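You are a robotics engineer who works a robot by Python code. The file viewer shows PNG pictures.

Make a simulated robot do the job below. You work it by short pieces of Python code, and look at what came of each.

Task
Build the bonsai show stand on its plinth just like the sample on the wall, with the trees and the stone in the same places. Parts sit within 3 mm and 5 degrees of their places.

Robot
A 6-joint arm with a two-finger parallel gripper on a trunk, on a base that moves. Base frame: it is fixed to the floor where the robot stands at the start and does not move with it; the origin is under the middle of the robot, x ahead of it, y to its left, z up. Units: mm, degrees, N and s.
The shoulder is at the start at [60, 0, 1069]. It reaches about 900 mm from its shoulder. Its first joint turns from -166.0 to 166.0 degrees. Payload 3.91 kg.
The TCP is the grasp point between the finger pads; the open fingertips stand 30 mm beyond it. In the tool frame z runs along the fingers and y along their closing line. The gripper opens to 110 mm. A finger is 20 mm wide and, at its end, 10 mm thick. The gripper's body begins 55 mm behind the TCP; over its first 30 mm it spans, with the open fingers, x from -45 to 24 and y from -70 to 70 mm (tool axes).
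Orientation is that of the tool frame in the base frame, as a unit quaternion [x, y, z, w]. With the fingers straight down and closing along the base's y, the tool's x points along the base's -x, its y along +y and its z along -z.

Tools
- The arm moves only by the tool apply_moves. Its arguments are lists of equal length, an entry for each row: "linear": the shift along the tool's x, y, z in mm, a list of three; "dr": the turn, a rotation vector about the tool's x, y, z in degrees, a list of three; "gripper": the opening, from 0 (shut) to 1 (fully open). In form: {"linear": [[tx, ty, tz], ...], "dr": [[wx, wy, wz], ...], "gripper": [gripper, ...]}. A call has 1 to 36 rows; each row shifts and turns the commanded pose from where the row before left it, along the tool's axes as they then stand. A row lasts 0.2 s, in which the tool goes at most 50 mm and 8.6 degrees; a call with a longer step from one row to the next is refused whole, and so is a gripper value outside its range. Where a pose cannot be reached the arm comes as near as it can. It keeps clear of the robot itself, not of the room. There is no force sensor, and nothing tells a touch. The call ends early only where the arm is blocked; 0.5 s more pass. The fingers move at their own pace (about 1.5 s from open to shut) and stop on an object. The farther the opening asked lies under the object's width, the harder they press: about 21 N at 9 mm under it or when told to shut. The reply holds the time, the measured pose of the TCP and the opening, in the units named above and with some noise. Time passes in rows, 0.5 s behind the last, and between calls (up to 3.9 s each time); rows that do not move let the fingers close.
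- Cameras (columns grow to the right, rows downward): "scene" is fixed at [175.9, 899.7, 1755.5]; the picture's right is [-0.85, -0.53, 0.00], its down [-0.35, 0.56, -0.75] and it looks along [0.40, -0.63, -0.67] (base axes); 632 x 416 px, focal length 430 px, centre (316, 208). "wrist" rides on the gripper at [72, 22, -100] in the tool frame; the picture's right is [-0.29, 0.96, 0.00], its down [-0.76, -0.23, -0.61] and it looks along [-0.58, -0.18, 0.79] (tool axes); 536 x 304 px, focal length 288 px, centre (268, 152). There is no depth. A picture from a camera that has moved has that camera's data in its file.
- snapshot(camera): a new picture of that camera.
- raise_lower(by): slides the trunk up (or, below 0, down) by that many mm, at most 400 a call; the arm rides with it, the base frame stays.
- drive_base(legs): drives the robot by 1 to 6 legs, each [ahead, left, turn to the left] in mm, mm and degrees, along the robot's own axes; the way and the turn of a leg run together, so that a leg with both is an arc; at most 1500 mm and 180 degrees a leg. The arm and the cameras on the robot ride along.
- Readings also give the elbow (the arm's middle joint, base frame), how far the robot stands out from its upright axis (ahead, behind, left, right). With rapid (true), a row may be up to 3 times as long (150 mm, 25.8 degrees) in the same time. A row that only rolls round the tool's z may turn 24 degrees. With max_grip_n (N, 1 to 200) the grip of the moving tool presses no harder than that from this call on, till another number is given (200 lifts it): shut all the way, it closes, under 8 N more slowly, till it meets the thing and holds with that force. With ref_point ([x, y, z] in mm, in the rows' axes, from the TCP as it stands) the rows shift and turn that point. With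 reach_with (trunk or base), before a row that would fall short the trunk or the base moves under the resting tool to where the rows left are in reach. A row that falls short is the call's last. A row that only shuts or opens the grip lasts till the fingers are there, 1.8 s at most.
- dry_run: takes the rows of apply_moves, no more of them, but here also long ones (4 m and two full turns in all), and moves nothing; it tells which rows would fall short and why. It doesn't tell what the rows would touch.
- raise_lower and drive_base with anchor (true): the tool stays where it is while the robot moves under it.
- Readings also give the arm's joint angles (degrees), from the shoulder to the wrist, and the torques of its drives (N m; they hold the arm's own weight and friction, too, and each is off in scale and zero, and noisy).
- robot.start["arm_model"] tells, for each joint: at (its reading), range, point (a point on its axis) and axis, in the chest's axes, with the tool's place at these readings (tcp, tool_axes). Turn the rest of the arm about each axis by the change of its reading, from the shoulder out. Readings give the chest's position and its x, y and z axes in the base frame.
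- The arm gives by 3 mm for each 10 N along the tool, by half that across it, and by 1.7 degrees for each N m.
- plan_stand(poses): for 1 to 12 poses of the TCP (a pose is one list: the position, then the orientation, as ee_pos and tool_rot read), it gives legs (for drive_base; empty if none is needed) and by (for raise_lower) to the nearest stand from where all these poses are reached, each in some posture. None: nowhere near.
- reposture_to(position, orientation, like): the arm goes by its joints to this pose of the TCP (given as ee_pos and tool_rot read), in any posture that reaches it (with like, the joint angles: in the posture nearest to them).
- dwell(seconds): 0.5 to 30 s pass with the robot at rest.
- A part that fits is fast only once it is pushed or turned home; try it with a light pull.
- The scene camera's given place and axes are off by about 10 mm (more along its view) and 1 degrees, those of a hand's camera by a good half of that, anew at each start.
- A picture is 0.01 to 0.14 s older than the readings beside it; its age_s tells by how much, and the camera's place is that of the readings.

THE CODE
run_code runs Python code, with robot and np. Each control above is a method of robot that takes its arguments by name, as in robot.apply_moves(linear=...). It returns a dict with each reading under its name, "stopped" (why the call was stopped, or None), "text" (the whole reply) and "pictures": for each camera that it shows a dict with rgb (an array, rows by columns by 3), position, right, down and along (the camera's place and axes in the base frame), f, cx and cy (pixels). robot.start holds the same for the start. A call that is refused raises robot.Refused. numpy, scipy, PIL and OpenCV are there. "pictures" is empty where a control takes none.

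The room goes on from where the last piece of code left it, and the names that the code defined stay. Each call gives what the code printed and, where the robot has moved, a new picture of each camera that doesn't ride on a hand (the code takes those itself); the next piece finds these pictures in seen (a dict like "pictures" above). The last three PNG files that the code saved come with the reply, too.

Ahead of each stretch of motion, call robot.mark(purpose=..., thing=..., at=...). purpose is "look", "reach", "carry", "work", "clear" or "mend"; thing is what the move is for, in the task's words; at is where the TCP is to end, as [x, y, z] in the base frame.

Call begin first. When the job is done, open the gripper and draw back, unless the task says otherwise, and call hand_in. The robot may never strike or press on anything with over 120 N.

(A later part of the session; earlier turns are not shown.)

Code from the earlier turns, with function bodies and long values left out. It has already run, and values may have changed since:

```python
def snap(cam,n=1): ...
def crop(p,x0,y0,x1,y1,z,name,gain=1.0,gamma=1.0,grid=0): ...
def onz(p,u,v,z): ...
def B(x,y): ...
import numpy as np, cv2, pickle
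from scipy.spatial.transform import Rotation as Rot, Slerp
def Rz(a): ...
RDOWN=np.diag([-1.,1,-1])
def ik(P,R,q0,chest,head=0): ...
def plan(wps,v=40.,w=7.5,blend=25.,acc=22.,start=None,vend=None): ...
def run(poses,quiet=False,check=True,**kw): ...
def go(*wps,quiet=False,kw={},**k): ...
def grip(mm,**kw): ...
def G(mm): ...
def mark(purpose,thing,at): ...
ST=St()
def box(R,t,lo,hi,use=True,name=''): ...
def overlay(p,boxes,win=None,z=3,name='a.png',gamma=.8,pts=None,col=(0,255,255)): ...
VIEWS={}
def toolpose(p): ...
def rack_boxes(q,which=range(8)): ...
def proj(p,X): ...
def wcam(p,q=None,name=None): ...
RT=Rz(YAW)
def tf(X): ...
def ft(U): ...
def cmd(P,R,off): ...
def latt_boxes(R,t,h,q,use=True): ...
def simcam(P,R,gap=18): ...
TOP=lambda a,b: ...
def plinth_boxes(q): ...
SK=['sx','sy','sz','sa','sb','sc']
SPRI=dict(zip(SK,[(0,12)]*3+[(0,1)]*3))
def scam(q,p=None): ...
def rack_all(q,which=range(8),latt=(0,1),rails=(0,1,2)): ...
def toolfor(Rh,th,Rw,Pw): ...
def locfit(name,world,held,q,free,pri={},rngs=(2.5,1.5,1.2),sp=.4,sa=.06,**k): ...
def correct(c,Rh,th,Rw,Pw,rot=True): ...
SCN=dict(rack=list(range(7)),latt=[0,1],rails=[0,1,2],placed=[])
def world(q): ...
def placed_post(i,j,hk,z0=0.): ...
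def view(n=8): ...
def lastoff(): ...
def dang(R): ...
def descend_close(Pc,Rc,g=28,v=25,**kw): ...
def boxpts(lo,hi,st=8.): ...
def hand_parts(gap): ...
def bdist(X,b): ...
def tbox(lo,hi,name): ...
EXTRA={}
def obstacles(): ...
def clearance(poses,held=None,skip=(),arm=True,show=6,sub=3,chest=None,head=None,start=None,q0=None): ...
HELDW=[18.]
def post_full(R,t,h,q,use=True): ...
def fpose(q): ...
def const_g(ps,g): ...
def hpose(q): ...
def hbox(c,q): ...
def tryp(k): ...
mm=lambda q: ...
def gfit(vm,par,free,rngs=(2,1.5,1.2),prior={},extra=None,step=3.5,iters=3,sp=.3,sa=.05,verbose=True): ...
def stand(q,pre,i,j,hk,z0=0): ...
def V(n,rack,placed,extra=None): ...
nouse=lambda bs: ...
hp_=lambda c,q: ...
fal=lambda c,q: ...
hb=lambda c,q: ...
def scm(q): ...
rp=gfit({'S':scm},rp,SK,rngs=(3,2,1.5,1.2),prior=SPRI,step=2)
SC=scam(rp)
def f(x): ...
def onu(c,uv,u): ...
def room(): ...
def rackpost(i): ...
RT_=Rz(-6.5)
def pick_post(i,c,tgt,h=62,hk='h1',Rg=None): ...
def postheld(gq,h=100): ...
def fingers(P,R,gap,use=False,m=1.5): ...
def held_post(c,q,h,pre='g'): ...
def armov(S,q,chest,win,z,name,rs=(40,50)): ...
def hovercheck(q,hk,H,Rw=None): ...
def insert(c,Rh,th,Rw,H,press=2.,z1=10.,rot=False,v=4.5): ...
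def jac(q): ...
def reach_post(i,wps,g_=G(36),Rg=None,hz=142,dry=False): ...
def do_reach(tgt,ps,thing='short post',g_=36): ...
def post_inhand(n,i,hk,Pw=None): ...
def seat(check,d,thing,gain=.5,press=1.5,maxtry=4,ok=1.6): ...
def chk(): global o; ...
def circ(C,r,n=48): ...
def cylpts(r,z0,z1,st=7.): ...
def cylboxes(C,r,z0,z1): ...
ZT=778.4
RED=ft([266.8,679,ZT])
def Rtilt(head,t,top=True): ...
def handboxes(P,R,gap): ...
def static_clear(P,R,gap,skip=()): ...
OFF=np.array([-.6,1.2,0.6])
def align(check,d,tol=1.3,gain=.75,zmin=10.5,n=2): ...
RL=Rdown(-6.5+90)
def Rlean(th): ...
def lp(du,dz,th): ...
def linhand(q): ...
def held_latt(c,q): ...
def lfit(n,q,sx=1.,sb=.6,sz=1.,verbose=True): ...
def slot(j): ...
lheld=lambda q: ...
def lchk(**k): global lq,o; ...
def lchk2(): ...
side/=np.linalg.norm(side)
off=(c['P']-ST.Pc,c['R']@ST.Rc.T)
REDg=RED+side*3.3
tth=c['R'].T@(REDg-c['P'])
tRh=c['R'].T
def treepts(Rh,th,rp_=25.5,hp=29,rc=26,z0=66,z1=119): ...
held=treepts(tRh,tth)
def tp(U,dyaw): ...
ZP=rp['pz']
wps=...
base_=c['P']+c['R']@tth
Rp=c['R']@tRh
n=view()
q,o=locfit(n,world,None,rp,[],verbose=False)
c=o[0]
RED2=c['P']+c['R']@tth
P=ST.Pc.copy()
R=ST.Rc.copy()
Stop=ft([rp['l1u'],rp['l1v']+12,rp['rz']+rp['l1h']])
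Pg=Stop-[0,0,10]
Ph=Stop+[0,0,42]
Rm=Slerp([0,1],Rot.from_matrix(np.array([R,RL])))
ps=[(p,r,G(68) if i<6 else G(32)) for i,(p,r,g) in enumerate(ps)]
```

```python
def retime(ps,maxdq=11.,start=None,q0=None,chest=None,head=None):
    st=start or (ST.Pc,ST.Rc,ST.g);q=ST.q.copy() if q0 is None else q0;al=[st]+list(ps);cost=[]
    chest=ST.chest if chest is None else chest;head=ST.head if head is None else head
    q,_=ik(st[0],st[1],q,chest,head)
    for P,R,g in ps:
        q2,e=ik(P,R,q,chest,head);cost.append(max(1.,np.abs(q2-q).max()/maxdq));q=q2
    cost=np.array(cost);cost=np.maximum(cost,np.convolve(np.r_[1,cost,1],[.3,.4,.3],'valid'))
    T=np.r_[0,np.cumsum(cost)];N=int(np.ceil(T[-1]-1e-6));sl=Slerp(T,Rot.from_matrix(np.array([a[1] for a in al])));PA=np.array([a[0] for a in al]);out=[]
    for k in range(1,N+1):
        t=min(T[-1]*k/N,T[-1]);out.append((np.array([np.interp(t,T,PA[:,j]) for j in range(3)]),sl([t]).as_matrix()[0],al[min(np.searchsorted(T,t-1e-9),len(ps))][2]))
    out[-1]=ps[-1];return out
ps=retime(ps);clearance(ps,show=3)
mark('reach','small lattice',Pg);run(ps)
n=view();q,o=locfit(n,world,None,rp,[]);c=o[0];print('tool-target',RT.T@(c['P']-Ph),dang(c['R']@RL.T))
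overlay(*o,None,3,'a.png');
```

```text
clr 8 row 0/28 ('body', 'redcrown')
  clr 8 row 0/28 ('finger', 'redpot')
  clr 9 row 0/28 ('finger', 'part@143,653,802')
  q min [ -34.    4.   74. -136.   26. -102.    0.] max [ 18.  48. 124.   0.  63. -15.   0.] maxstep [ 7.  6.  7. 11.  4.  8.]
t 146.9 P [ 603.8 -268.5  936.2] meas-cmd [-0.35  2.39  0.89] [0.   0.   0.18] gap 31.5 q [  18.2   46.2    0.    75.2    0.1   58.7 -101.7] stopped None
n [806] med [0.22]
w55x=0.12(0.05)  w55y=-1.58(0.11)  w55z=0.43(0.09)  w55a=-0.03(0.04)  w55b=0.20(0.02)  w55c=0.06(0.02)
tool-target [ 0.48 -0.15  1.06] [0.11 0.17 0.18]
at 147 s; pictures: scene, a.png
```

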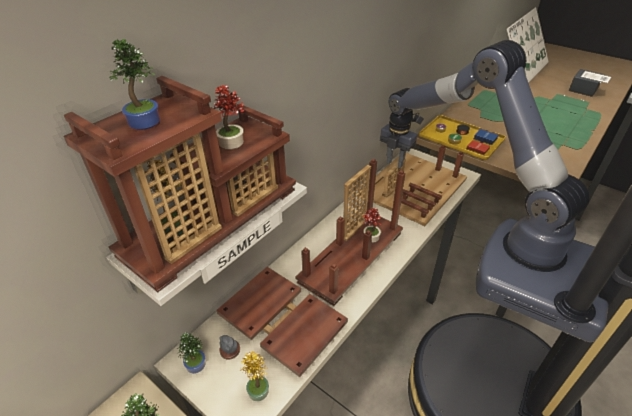

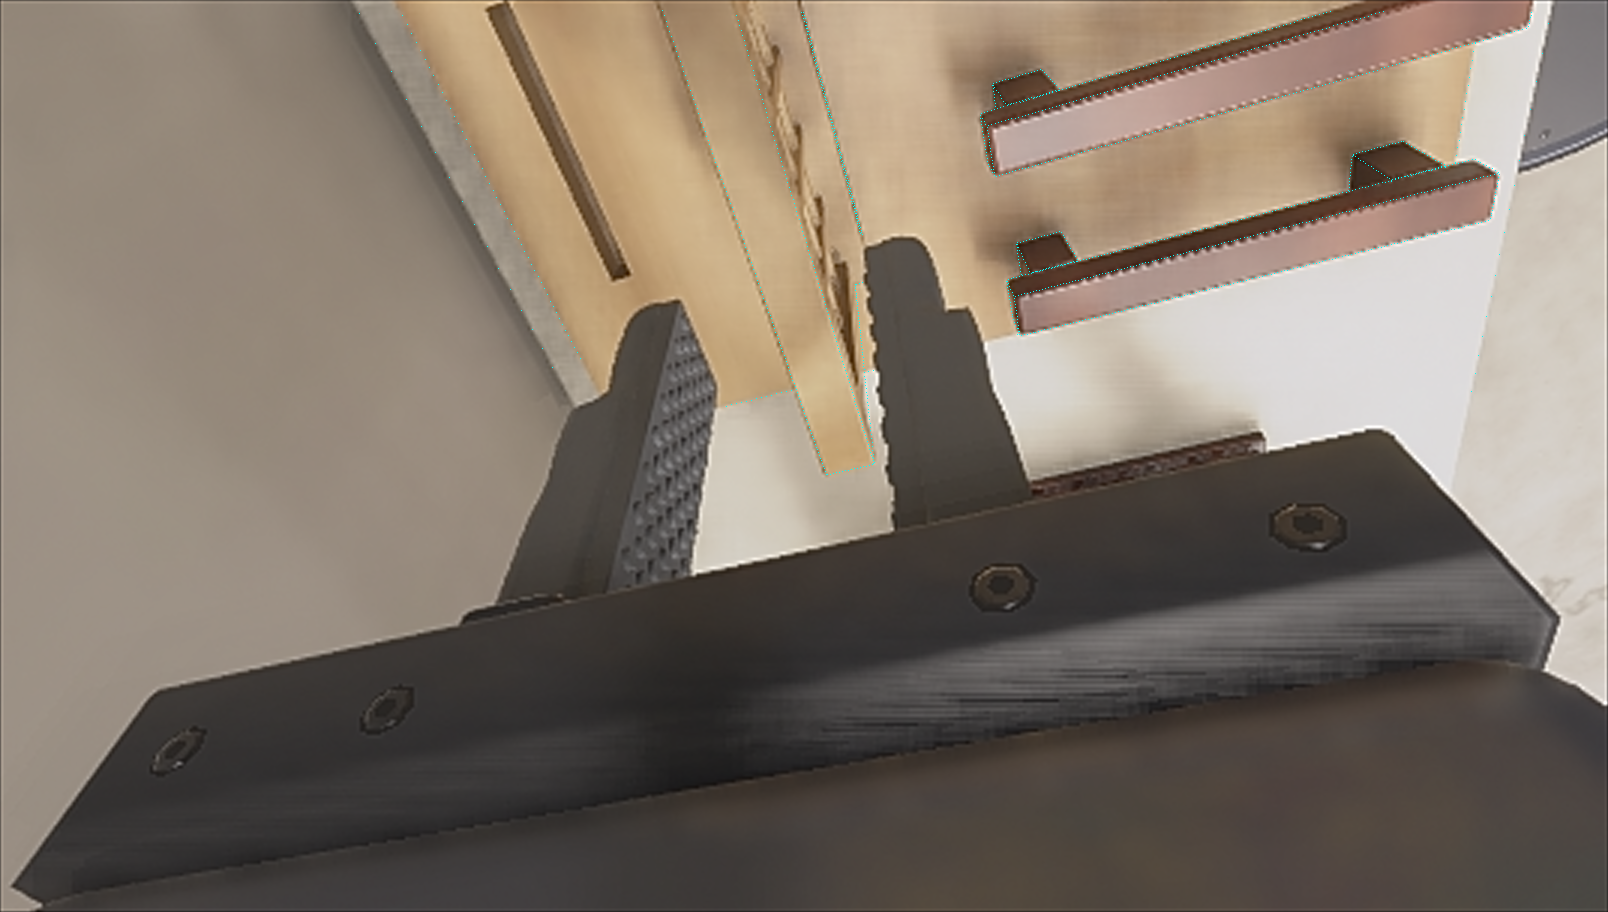

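```python
run(const_g(plan([(ST.Pc+(Pg-c['P']),RL@c['R'].T@ST.Rc,None)],v=22),ST.g));grip(0)
n=view();q,o=locfit(n,world,None,rp,[]);c=o[0];overlay(*o,None,2,'b.png')
Pr,Rr=toolpose(VIEWS[n]);foot=ft([rp['l1u'],rp['l1v'],rp['rz']])
print('in hand by picture',c['R'].T@(foot-c['P']),'by readings',Rr.T@(foot-Pr),dang(c['R'].T@RT_@(RDOWN@Rz(-90)).T))
```

```text
t 148.2 P [ 605.5 -269.   883.3] meas-cmd [1.81 1.69 1.04] [0.11 0.17 0.36] gap 31.5 q [  18.1   51.7    0.    75.9    0.1   52.4 -101.7] stopped None
t 149.0 P [ 605.1 -268.9  883.1] meas-cmd [1.41 1.79 0.84] [-0.15 -0.06  0.36] gap 11.2 q [  18.    51.5    0.    76.3   -0.2   51.9 -101.4] stopped None
n [859] med [0.26]
w56x=-0.91(0.03)  w56y=-0.47(0.07)  w56z=0.54(0.07)  w56a=0.06(0.04)  w56b=-0.29(0.02)  w56c=-0.15(0.02)
in hand by picture [11.79  1.   87.58] by readings [12.21  1.45 87.06] [-0.52 -0.09 -0.09]
at 149 s; pictures: scene, b.png
```

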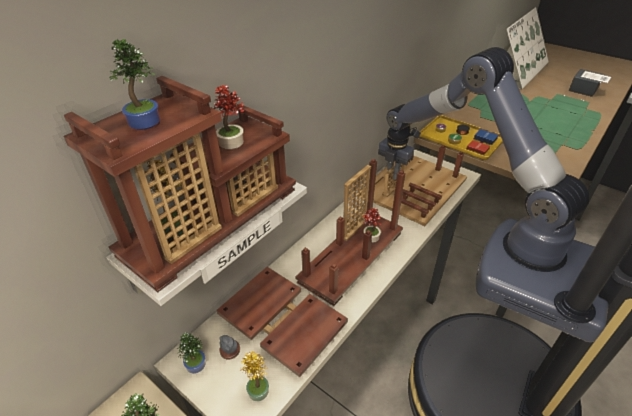

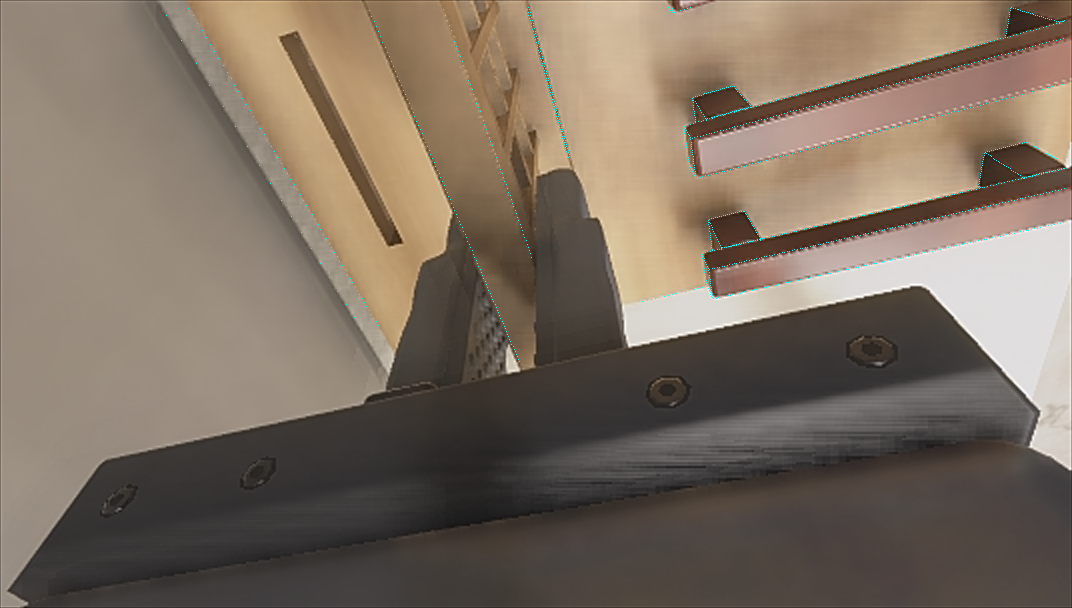

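```python
SCN['latt'].remove(1);HELDW[0]=11.3
lq=dict(rp,kx=12.0,ky=0,kz=87.4,ka=0,kb=-.05,kc=0,kh=rp['l1h'],lt=5.6);lq['ktop']=np.array([12.,0,87.4-rp['l1h']])
H=slot(1);Rh,th=linhand(lq);Pt,Rt=toolfor(Rh,th,RT_,H+[0,0,14]);off=(np.array([-.6,1.8,0.3]),c['R']@ST.Rc.T);Pc,Rc=cmd(Pt,Rt,off)
P=ST.Pc.copy()
ps=plan([(P+[0,0,18],None,0,14),(ft([240,330,975]),Rc,0),(ft([248,420,1010]),Rc,0),(ft([248,680,1010]),Rc,0),(ft([235,742,985]),Rc,0),(Pc+[0,0,40],Rc,0,26),(Pc,Rc,0,13)],blend=25,v=36,acc=18)
cl=clearance(ps[1:],lheld(lq),show=8,start=ps[0])
```

```text
clr 6 row 0/21 ('held', 'part@165,229,787')
  clr 6 row 20/21 ('held', 'part@143,653,802')
  clr 10 row 16/21 ('held', 'part@191,653,858')
  clr 14 row 16/21 ('held', 'part@191,653,910')
  clr 14 row 19/21 ('held', 'part@192,813,858')
  clr 17 row 7/21 ('body', 'wall')
  clr 18 row 20/21 ('held', 'part@192,813,910')
  clr 20 row 20/21 ('cam', 'part@191,573,920')
  q min [ -27.   45.   43.   -0.   55. -101.    0.] max [ 18.  59.  75.   0.  80. -56.   0.] maxstep [4. 2. 6. 0. 5. 4.]
at 149 s; pictures: none, as the robot has not moved
```

```python
mark('carry','small lattice',Pt-[0,0,14]);run(ps)
def lchk2():
    return lchk(sx=.2,sz=.2,sb=.1,verbose=False)
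d=lchk(sx=.2,sz=.2,sb=.1)
overlay(*o,None,3,'a.png');
```

```text
t 153.8 P [632.6 164.2 910.9] meas-cmd [-1.35  1.87  0.72] [-0.05  0.06  0.11] gap 11.1 q [-27.7  58.4   0.   56.5   0.2  65.4 -55.9] stopped None
{'w57': (408, 0.22)}
kx=12.03(0.26)  ky=0.46(0.05)  kz=87.34(0.18)  ka=-0.34(0.04)  kb=0.02(0.10)  kc=-0.13(0.05)
   w57 [-0.51 -0.7  -0.23  0.05 -0.13  0.12]
foot-slot [-1.12 -1.16 14.19] tilt [0.01 0.57 0.25] gap 11.1
at 154 s; pictures: scene, a.png
```

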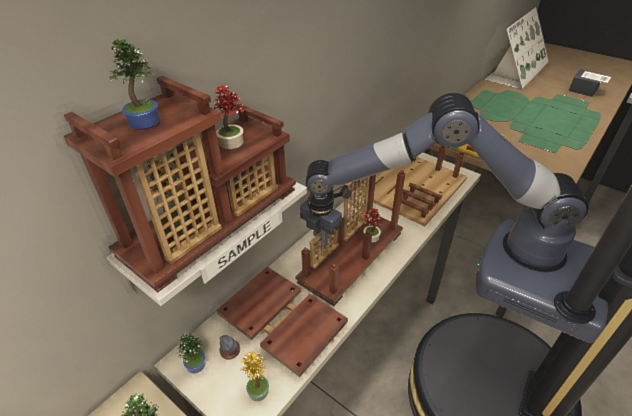

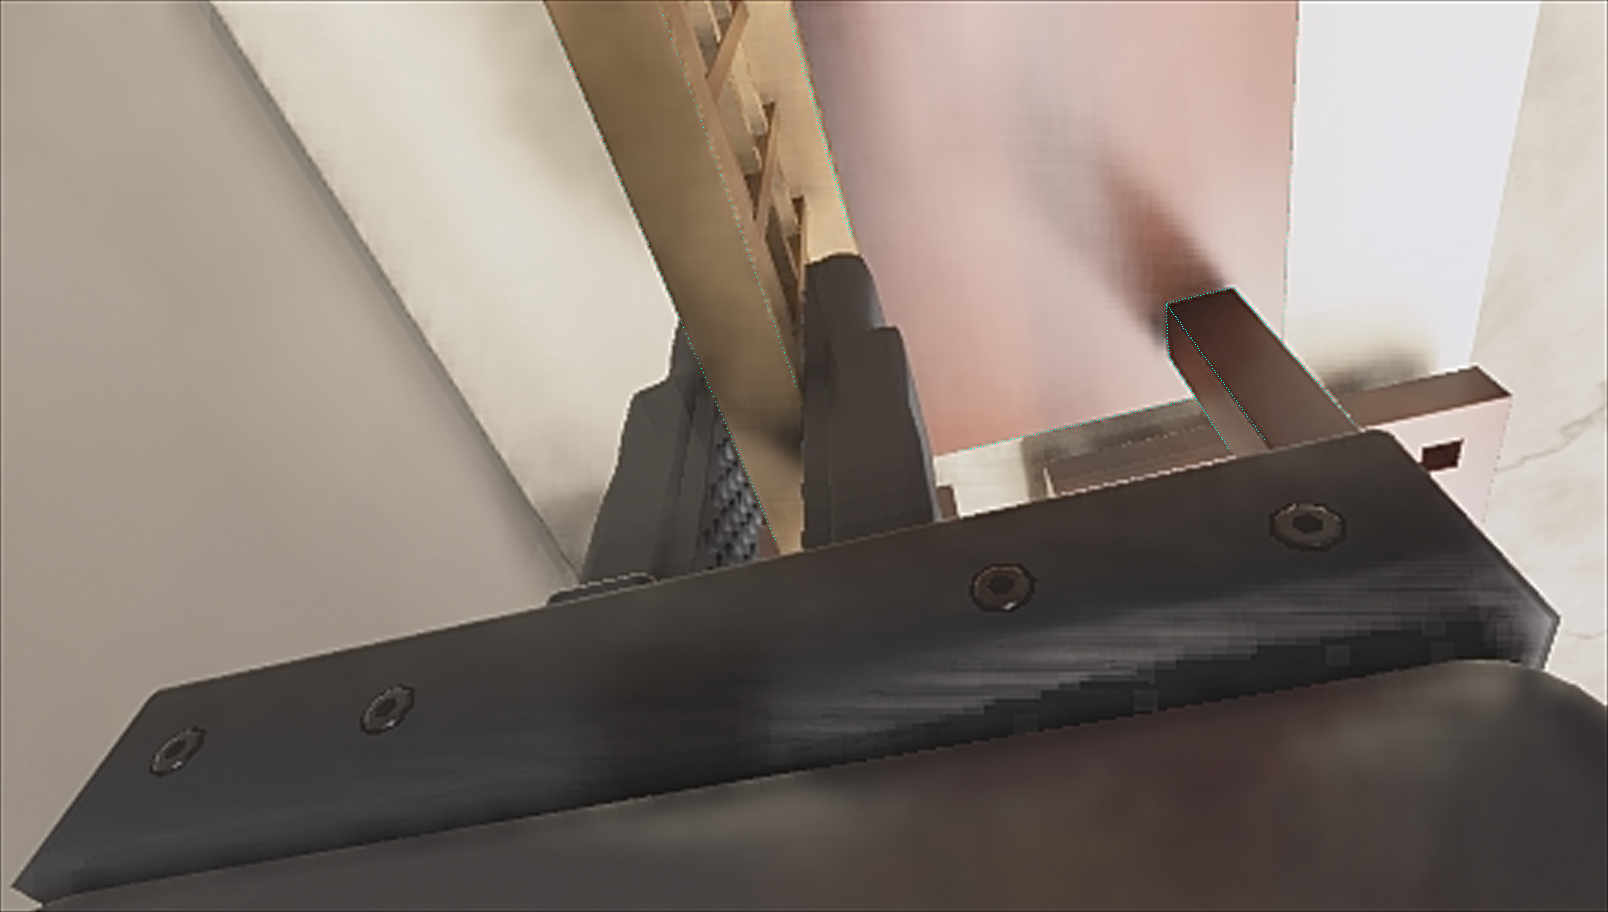

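```python
def seat2(check,d,thing,corr,half=4.5,press=1.3):
    mark('work',thing,ST.P-[0,0,d[2]]);z0=ST.P[2]-ST.Pc[2];tq=np.array(ST.last['joint torques'])
    P1=ST.Pc+RT@np.r_[corr,0]-[0,0,max(d[2]-10,0)];P2=P1-[0,0,min(d[2],10)-half]
    run(const_g([(P1,ST.Rc,0)]+plan([(P2,None,None)],v=3,start=(P1,ST.Rc,0)),ST.g),quiet=True);d=check();print('load',ST.P[2]-ST.Pc[2]-z0,np.array(ST.last['joint torques'])-tq)
    if d[2]<half+1.4:
        run(const_g(plan([(ST.Pc-[0,0,d[2]+press],None,None)],v=3),ST.g),quiet=True);d=check();print('load',ST.P[2]-ST.Pc[2]-z0,np.array(ST.last['joint torques'])-tq)
    return d
d=seat2(lchk2,d,'small lattice',[1.1,.9]);overlay(*o,None,3,'a.png');
```

```text
foot-slot [0.3  0.7  3.91] tilt [-0.12  0.02  0.33] gap 11.1
load -0.5142511447635343 [-0.28 -0.29 -0.4  -0.61  0.2   0.08 -0.02]
foot-slot [0.37 0.03 0.59] tilt [-0.12 -0.13  0.28] gap 11.1
load 1.491896237518631 [ 0.4   1.94 -0.34  0.83  0.14 -0.37 -0.07]
at 155 s; pictures: scene, a.png
```

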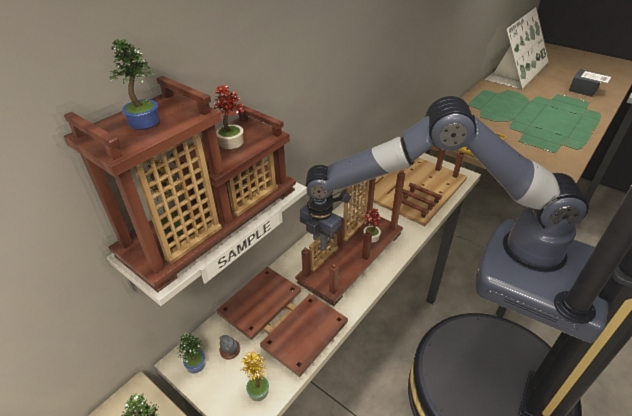

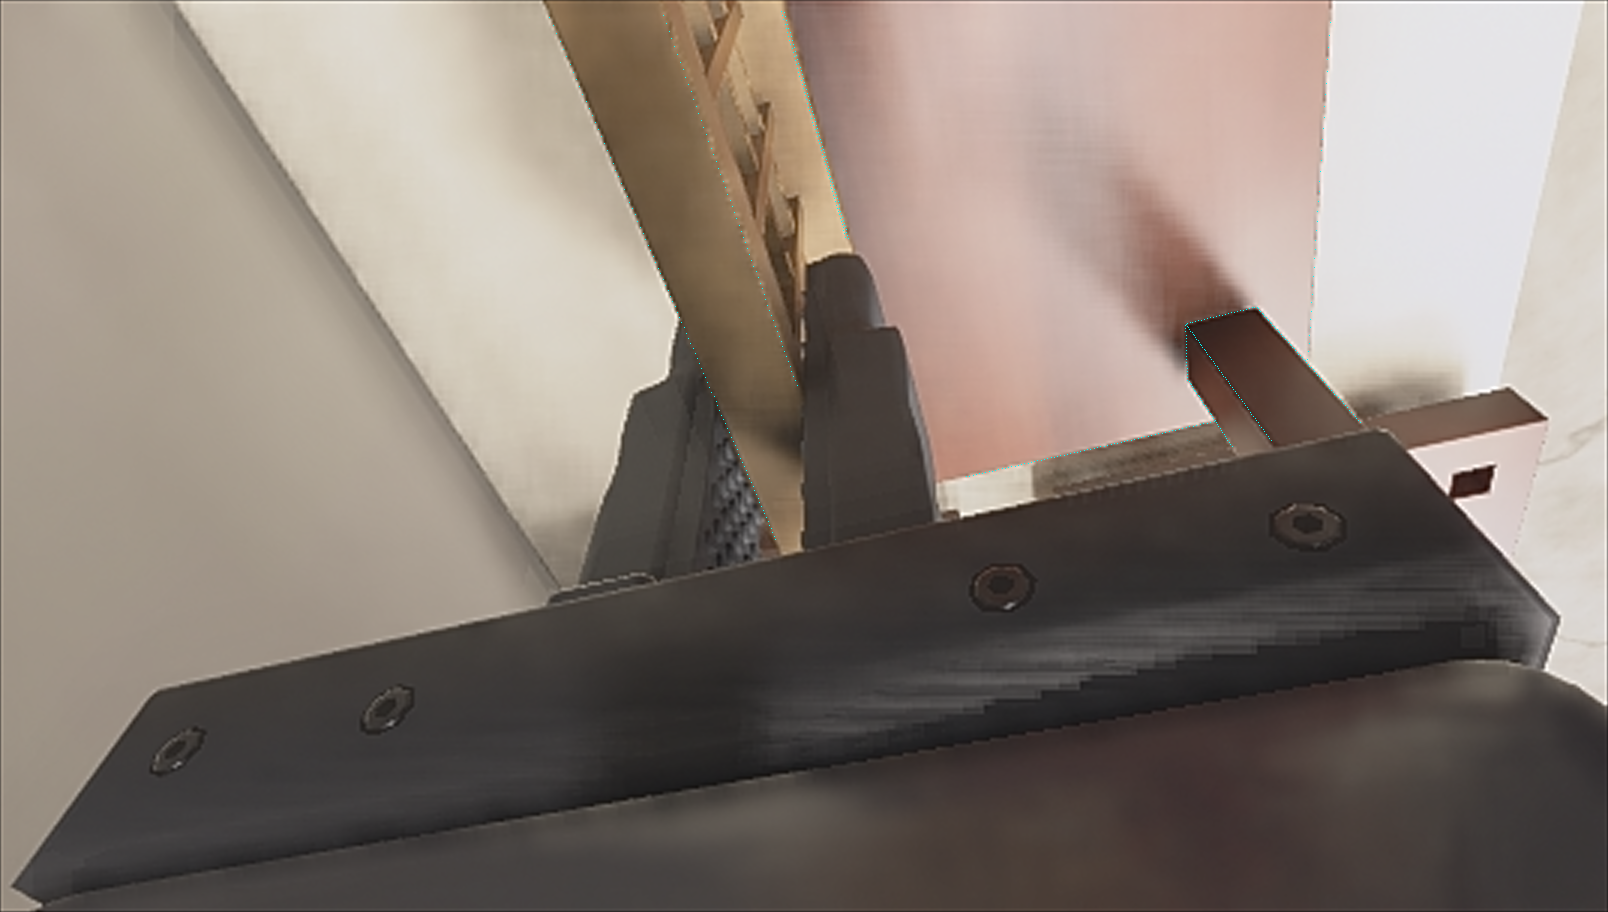

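```python
SCN['placed'].append(lambda q:latt_boxes(Rz(q['pyaw']),slot(1),q['l1h'],q))
def shelf_boxes(R,t,q,holes=True,use=True):
    # t: centre of the underside
    T=q['sT'];bs=[box(R,t,(-q['sW'],-q['sL'],0),(q['sW'],q['sL'],T),use=use)];s=5.5
    if holes:
        for i in(-1,1):
            for j in(-1,1): bs.append(box(R,t+R@[48*i,80*j,T],(-s,-s,0),(s,s,.02),use=TOP if use else False))
    return bs
def sh_on_table(q,k): return Rz(-6.5+q[k+'a']),ft([q[k+'u'],q[k+'v'],q['sz0']])
rp.update(sT=16.5,sW=65,sL=98,sz0=797,SAu=236.5,SAv=958.5,SAa=0,SBu=76,SBv=958.5,SBa=0)
def VS(n):
    def f(q):
        c=wcam(n,q) if n!='S' else scam(q)
        b=shelf_boxes(*sh_on_table(q,'SA'),q)+shelf_boxes(*sh_on_table(q,'SB'),q)+plinth_boxes(q)
        if n in('w35','w36','w57','w58'): b+=nouse(stand(q,'B3',-1,1,'h1'))+nouse([box(c['R'],c['P'],(-60,-12,-20),(75,12,90))])
        if n in('w25','w26'): b+=nouse([box(c['R'],c['P'],(-10,-10,-40),(10,10,62))])
        if n=='S': b=b+[rack_boxes(q,[])[0],rack_boxes(q,[])[1]]+[dict(x,use=False) for x in rack_all(q)[2:]]
        return c,b
    return f
print([tf(onz(SC,*B(*x),813.5)).round(1) for x in[(486,1066),(692,1220),(972,906),(772,774),(177,833),(357,966),(646,692),(469,578)]])
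sq=gfit({n:VS(n) for n in['w25','w26','w35','w36','w57','S']},rp,['sT','sW','sL','sz0','SAu','SAv','SAa','SBu','SBv','SBa']+SK,rngs=(5,3,2,1.5,1.2),prior=SPRI,step=2)
overlay(*VS('S')(sq),(200,190,420,390),7,'a.png');overlay(*VS('w35')(sq),(300,0,536,240),6,'b.png');
```

```text
[array([ 125. , 1039.1,  813.5]), array([  29.9, 1038.8,  813.5]), array([ 29.2, 879.2, 813.5]), array([125. , 878.5, 813.5]), array([ 285.3, 1038.9,  813.5]), array([ 190.1, 1038.2,  813.5]), array([189.2, 878.4, 813.5]), array([284.9, 878.8, 813.5])]
{'w25': (501, 0.13), 'w26': (488, 0.11), 'w35': (604, 0.13), 'w36': (613, 0.13), 'w57': (139, 0.15), 'S': (902, 0.13)}
sT=16.12(0.08)  sW=64.86(0.05)  sL=98.11(0.05)  sz0=795.91(0.13)  SAu=237.23(0.11)  SAv=958.76(0.07)  SAa=-0.02(0.03)  SBu=77.53(0.09)  SBv=959.15(0.08)  SBa=-0.10(0.03)  sx=6.04(1.12)  sy=-3.00(0.66)  sz=7.84(1.49)  sa=-0.39(0.04)  sb=-0.84(0.07)  sc=0.04(0.03)
   w25 [ 0.19 -0.02 -0.42 -0.   -0.03  0.02]
   w26 [-0.79 -0.   -0.33  0.02 -0.01  0.01]
   w35 [-0.46  0.16 -0.32  0.05 -0.03 -0.05]
   w36 [ 0.87 -0.65 -0.65  0.03  0.   -0.04]
   w57 [-0.09 -0.46 -0.23 -0.04 -0.02  0.07]
at 155 s; pictures: a.png, b.png
```

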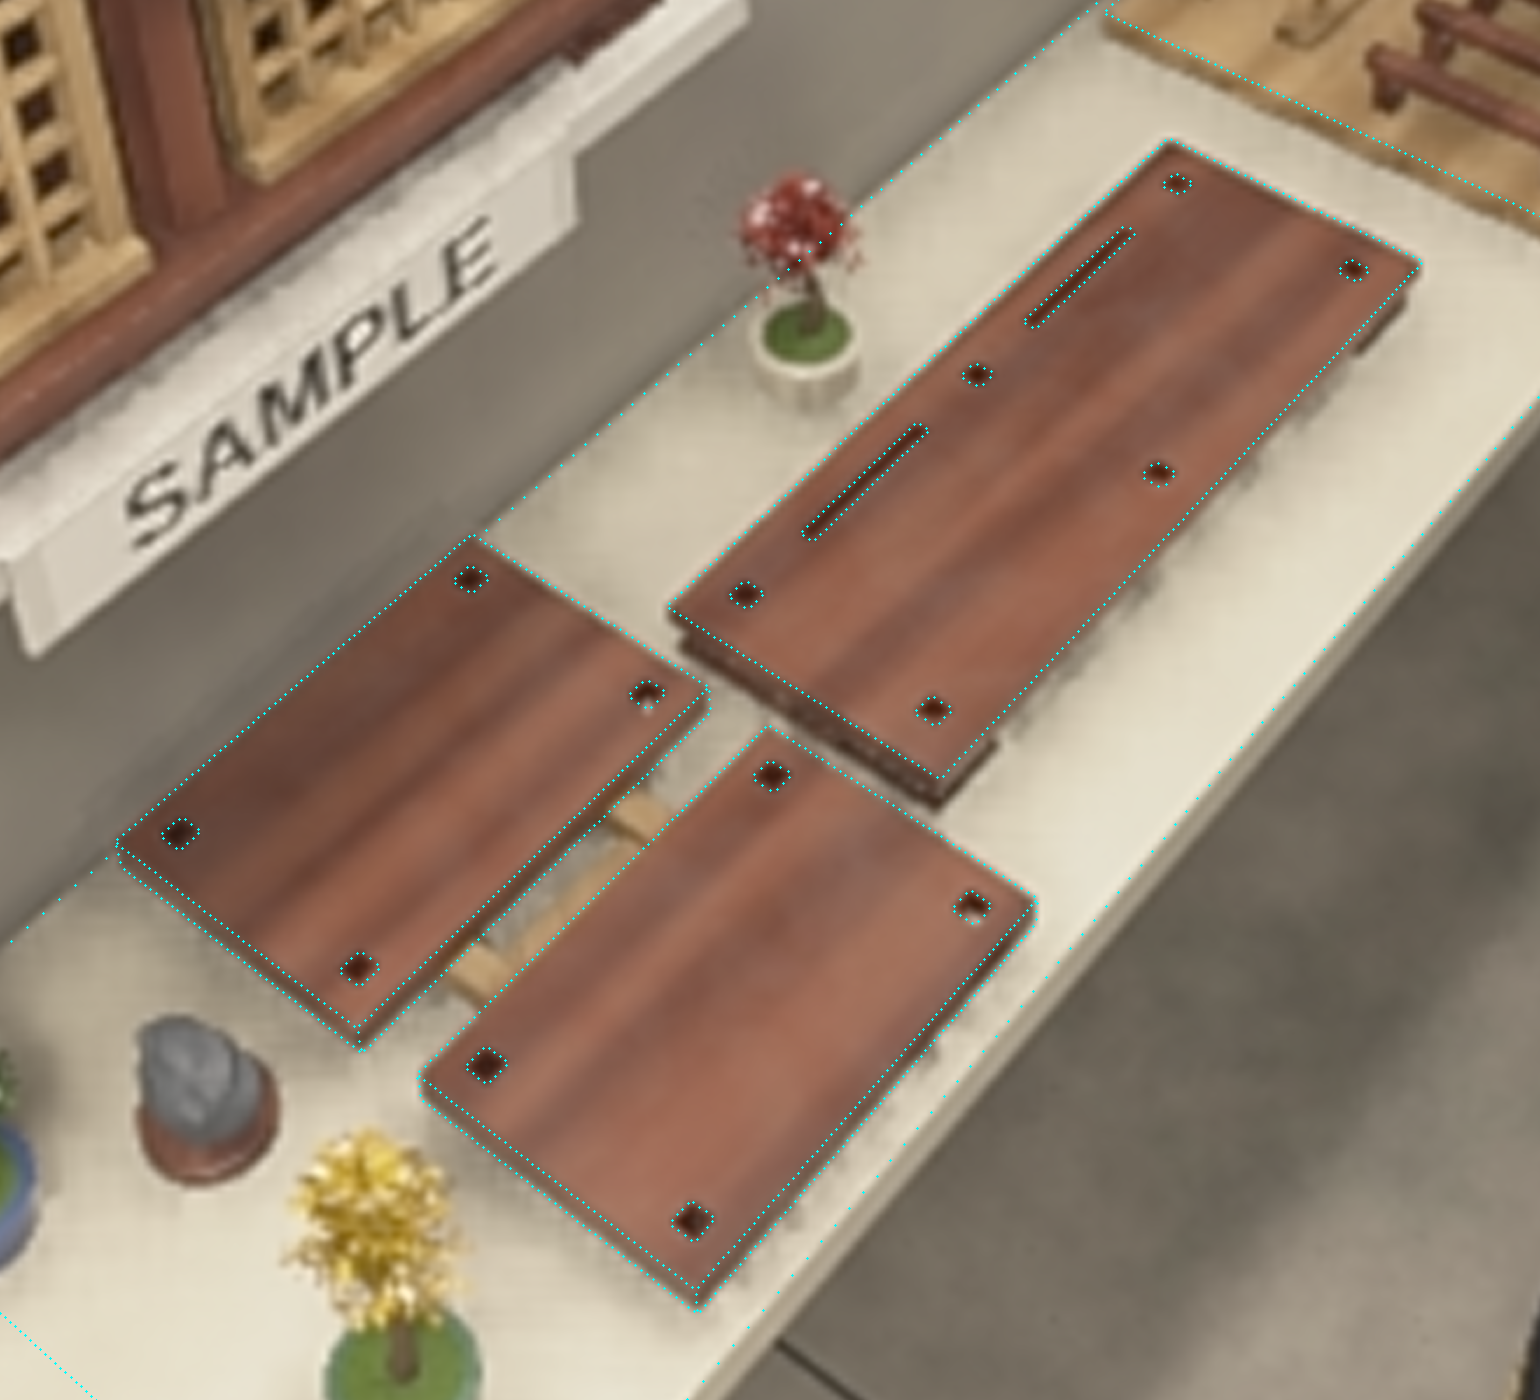

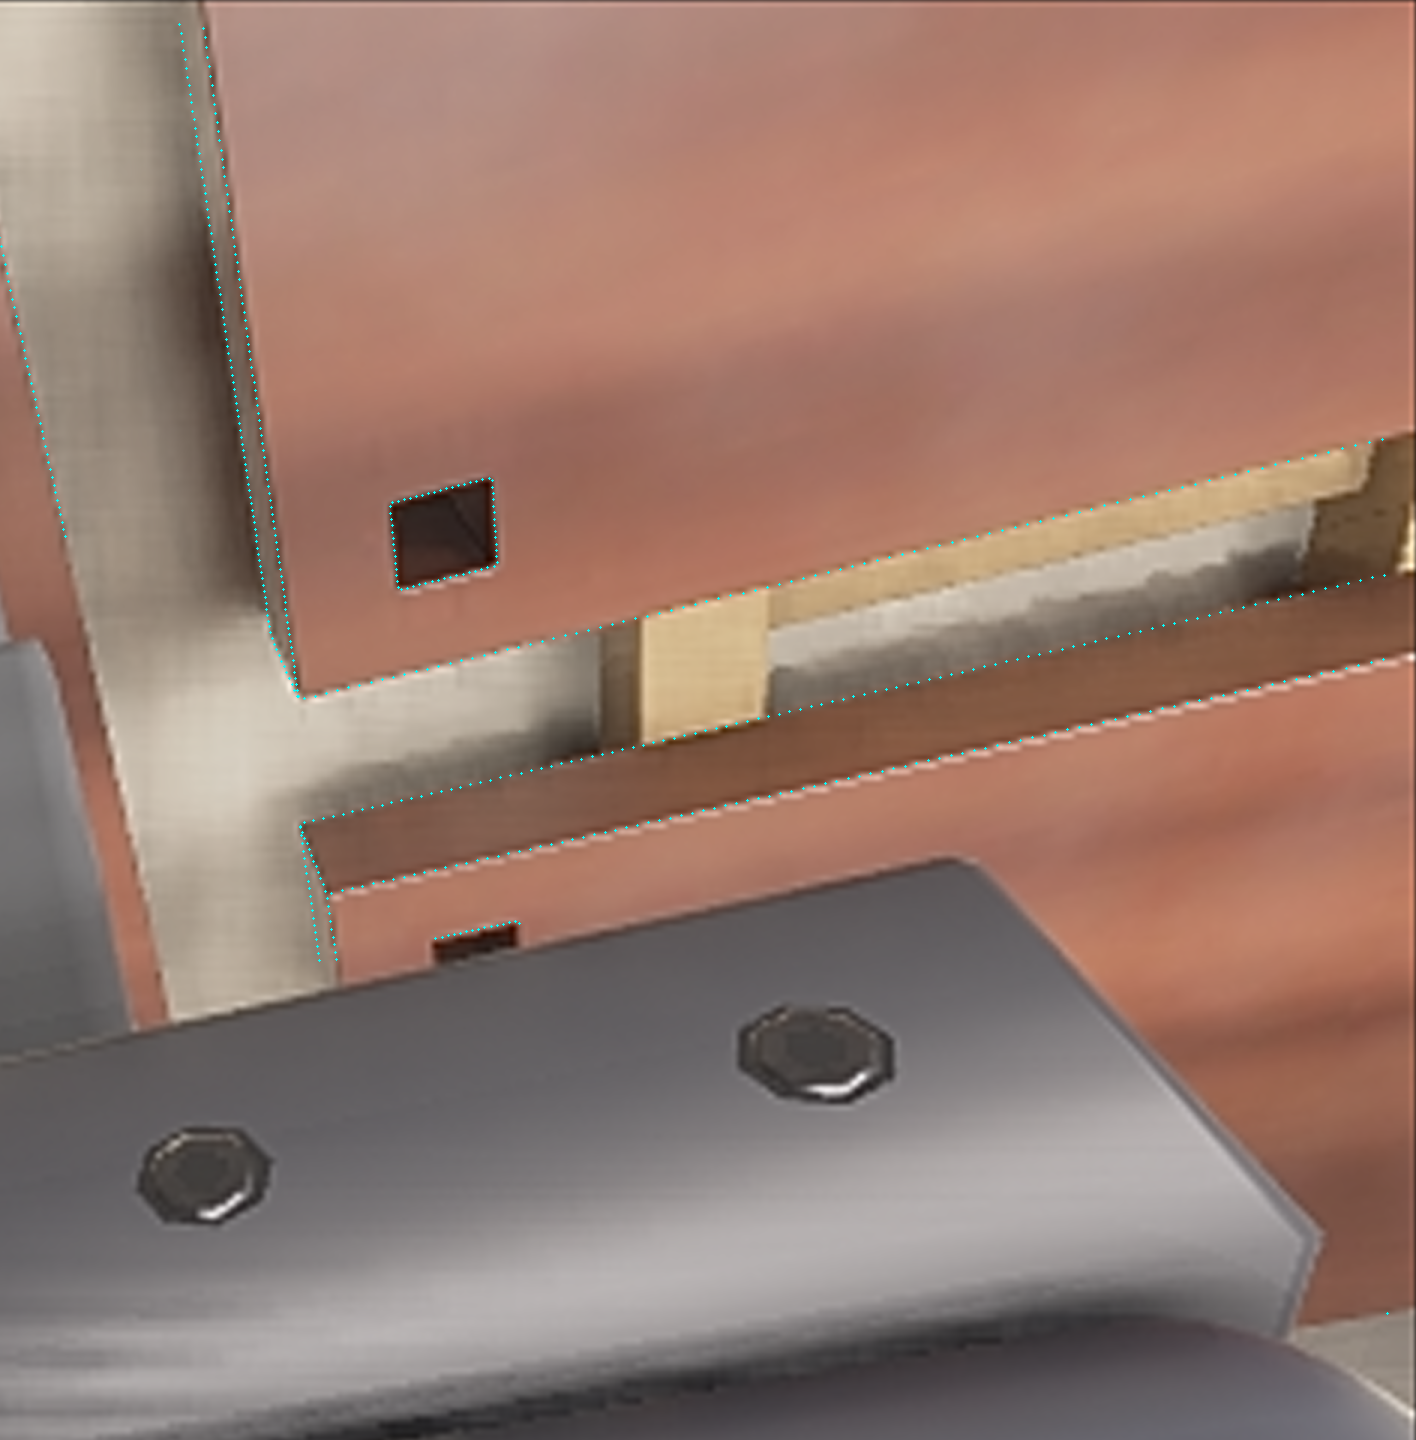

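```python
import inspect
import types
out=[]
for n,f in list(globals().items()):
    if isinstance(f,types.FunctionType) and not n.startswith('_'):
        try:
            s=inspect.signature(f)
            out.append(n+'('+','.join(p.name+('' if p.default is inspect._empty else '='+(repr(p.default)[:12])) for p in s.parameters.values())+')')
        except Exception as e: pass
print(' | '.join(out))
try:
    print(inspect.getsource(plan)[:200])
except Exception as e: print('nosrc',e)
```

```text
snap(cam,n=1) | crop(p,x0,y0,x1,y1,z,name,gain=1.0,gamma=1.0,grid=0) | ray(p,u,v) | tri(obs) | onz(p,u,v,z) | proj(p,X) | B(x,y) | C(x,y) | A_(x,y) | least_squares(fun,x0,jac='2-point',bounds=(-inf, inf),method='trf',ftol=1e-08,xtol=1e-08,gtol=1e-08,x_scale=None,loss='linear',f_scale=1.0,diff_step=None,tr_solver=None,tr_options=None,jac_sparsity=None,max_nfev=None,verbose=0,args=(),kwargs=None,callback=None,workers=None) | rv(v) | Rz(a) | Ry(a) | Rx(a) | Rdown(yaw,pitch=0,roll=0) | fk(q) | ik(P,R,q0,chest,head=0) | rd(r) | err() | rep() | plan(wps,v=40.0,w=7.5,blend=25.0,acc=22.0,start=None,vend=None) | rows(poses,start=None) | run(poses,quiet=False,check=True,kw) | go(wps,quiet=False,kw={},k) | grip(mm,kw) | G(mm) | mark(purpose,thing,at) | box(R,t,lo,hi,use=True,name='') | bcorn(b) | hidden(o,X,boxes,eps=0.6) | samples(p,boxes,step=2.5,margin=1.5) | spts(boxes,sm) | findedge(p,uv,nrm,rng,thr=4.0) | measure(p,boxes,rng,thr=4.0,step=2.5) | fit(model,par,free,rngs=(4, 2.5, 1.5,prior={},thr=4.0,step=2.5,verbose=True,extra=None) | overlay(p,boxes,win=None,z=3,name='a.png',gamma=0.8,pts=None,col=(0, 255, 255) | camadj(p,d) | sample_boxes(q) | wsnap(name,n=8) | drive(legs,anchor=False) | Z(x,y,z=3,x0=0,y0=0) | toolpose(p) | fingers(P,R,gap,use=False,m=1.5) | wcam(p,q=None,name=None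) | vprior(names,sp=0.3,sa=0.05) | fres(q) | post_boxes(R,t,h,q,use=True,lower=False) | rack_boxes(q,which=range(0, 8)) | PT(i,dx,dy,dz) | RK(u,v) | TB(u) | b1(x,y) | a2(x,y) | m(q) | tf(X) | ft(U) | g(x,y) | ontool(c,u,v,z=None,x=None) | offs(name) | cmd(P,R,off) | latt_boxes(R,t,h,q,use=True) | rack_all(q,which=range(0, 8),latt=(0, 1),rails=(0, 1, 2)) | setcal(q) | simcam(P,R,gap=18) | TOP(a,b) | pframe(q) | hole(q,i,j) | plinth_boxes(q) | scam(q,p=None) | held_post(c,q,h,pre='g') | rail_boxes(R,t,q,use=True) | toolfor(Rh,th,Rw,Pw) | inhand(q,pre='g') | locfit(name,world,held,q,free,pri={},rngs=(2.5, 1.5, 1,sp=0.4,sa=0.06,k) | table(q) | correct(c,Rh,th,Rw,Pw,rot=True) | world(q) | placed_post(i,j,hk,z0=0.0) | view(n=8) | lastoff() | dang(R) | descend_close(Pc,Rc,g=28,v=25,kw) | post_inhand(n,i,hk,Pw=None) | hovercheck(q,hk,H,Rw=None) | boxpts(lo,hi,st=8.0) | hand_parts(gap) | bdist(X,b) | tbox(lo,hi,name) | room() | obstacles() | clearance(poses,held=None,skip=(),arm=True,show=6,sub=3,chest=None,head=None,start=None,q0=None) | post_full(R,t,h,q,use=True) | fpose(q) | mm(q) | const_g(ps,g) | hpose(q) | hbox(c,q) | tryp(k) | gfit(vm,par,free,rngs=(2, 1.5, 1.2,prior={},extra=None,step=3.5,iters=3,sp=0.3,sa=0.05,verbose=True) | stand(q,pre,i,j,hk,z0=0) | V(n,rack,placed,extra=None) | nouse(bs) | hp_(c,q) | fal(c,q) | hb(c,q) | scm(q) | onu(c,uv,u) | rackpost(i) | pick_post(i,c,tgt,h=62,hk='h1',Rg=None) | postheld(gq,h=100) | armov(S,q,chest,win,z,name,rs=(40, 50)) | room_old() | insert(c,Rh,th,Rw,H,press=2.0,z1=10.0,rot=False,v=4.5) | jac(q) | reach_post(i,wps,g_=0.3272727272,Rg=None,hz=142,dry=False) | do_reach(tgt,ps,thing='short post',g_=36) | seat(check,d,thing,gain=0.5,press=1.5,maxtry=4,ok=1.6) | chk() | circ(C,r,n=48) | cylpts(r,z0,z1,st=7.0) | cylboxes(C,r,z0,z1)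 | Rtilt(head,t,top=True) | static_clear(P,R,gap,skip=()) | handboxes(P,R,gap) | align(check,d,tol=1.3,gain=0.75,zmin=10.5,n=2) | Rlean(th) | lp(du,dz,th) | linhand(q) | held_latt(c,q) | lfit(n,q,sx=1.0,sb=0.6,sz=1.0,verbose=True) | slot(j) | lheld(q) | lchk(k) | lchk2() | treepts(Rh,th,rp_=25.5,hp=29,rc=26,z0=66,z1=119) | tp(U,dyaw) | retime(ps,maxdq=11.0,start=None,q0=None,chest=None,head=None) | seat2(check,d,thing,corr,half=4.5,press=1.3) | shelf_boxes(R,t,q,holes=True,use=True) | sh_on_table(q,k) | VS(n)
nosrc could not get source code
at 155 s; pictures: none, as the robot has not moved
```

```python
print([ (j['range']) for j in robot.start['arm_model']['joints']] if isinstance(robot.start['arm_model'],dict) and 'joints' in robot.start['arm_model'] else robot.start['arm_model'])
print(Rtilt(0,43), ft(np.array([0,0,0.])), tf(ST.P))
c=simcam(ST.P,ST.R); print(c.keys(), c['position'], ST.R.T@(c['position']-ST.P))
hp=hand_parts(32); print(type(hp),len(hp))
for h in hp:
    try: print(h[0] if isinstance(h[0],str) else '', np.array(h[1]).min(0), np.array(h[1]).max(0))
    except Exception as e:
        print(h, np.array(hp[h]).min(0), np.array(hp[h]).max(0))
for b in room(): print({k:(np.round(v,0) if isinstance(v,np.ndarray) and v.ndim==1 else (v if not isinstance(v,np.ndarray) else '')) for k,v in b.items() if k in('name','lo','hi')})
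```

```text
{'at': [52.68, 20.92, 0.0, 89.4, 0.02, 69.66, -52.73], 'range': [[-164.0, 164.0], [-84.0, 118.0], [0.0, 0.0], [2.0, 152.0], [-164.0, 164.0], [-115.0, 115.0], [-172.0, 172.0]], 'point': [[59.8, 0.2, -165.5], [59.8, 0.2, 0.2], [83.4, -30.8, 102.2], [121.5, -80.8, 350.9], [176.3, -152.7, 285.5], [306.2, -323.1, 206.2], [306.2, -323.1, 136.2]], 'axis': [[0.0002, -0.0002, -1.0], [0.7953, 0.6062, 0.0], [0.0, 0.0, 0.0], [0.7953, 0.6062, 0.0], [0.5685, -0.7459, -0.347], [0.7954, 0.6061, 0.0003], [0.0006, -0.0002, -1.0]], 'slides': [False, False, False, False, False, False, False], 'tcp': [306.3, -323.2, 1.2], 'tool_axes': [[-1.0, -0.0007, -0.0006], [-0.0007, 1.0, -0.0002], [0.0006, -0.0002, -1.0]]}
[[ 0.73 -0.11  0.68]
 [-0.08 -0.99 -0.08]
 [ 0.68  0.   -0.73]] [ 359.37 -555.12    0.  ] [192.75 746.26 897.5 ]
dict_keys(['rgb', 'position', 'right', 'down', 'along', 'f', 'cx', 'cy', 'mask', 'occ', 'P', 'R', 'k1']) [ 602.6    98.35 1005.78] [  70.12   24.36 -107.92]
<class 'dict'> 3
finger [-13. -32. -55.] [13. 32. 30.]
body [ -46.   -53.5 -110. ] [ 24.   53.5 -55. ]
cam [  30.    3. -160.] [ 99.46  44.54 -99.24]
{'name': 'wall'}
{'name': 'table'}
{'name': 'desk'}
{'name': 'wallshelf'}
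{'name': 'label'}
{'name': 'sample'}
{'name': 'sampletree'}
{'name': 'bracket'}
{'name': 'bracket'}
{'name': 'bracket'}
{'name': 'bracket'}
{'name': 'sidetable'}
at 155 s; pictures: none, as the robot has not moved
```

```python
S=snap('scene',12)
SCc=scam(rp,S)
for U in [(241,1046,1190),(190,1110,778),(227,1190,778),(57,1150,778),(144,653,809)]:
    print(U,proj(SCc,ft(np.array(U,float))))
crop(S,0,0,632,416,2,'a.png',gamma=0.85)
x,y=proj(SCc,ft(np.array((160,1120,820.))))
crop(S,int(x)-70,int(y)-55,int(x)+70,min(416,int(y)+55),8,'b.png',gamma=0.8)
x,y=proj(SCc,ft(np.array((241,1046,1340.))))
crop(S,int(x)-120,max(0,int(y)-110),int(x)+120,int(y)+100,5,'c.png',gamma=0.8)
```

```text
(241, 1046, 1190) [209.91 209.92]
(190, 1110, 778) [231.76 355.24]
(227, 1190, 778) [197.08 370.25]
(57, 1150, 778) [258.83 400.36]
(144, 653, 809) [351.89 250.09]
at 155 s; pictures: a.png, b.png, c.png
```

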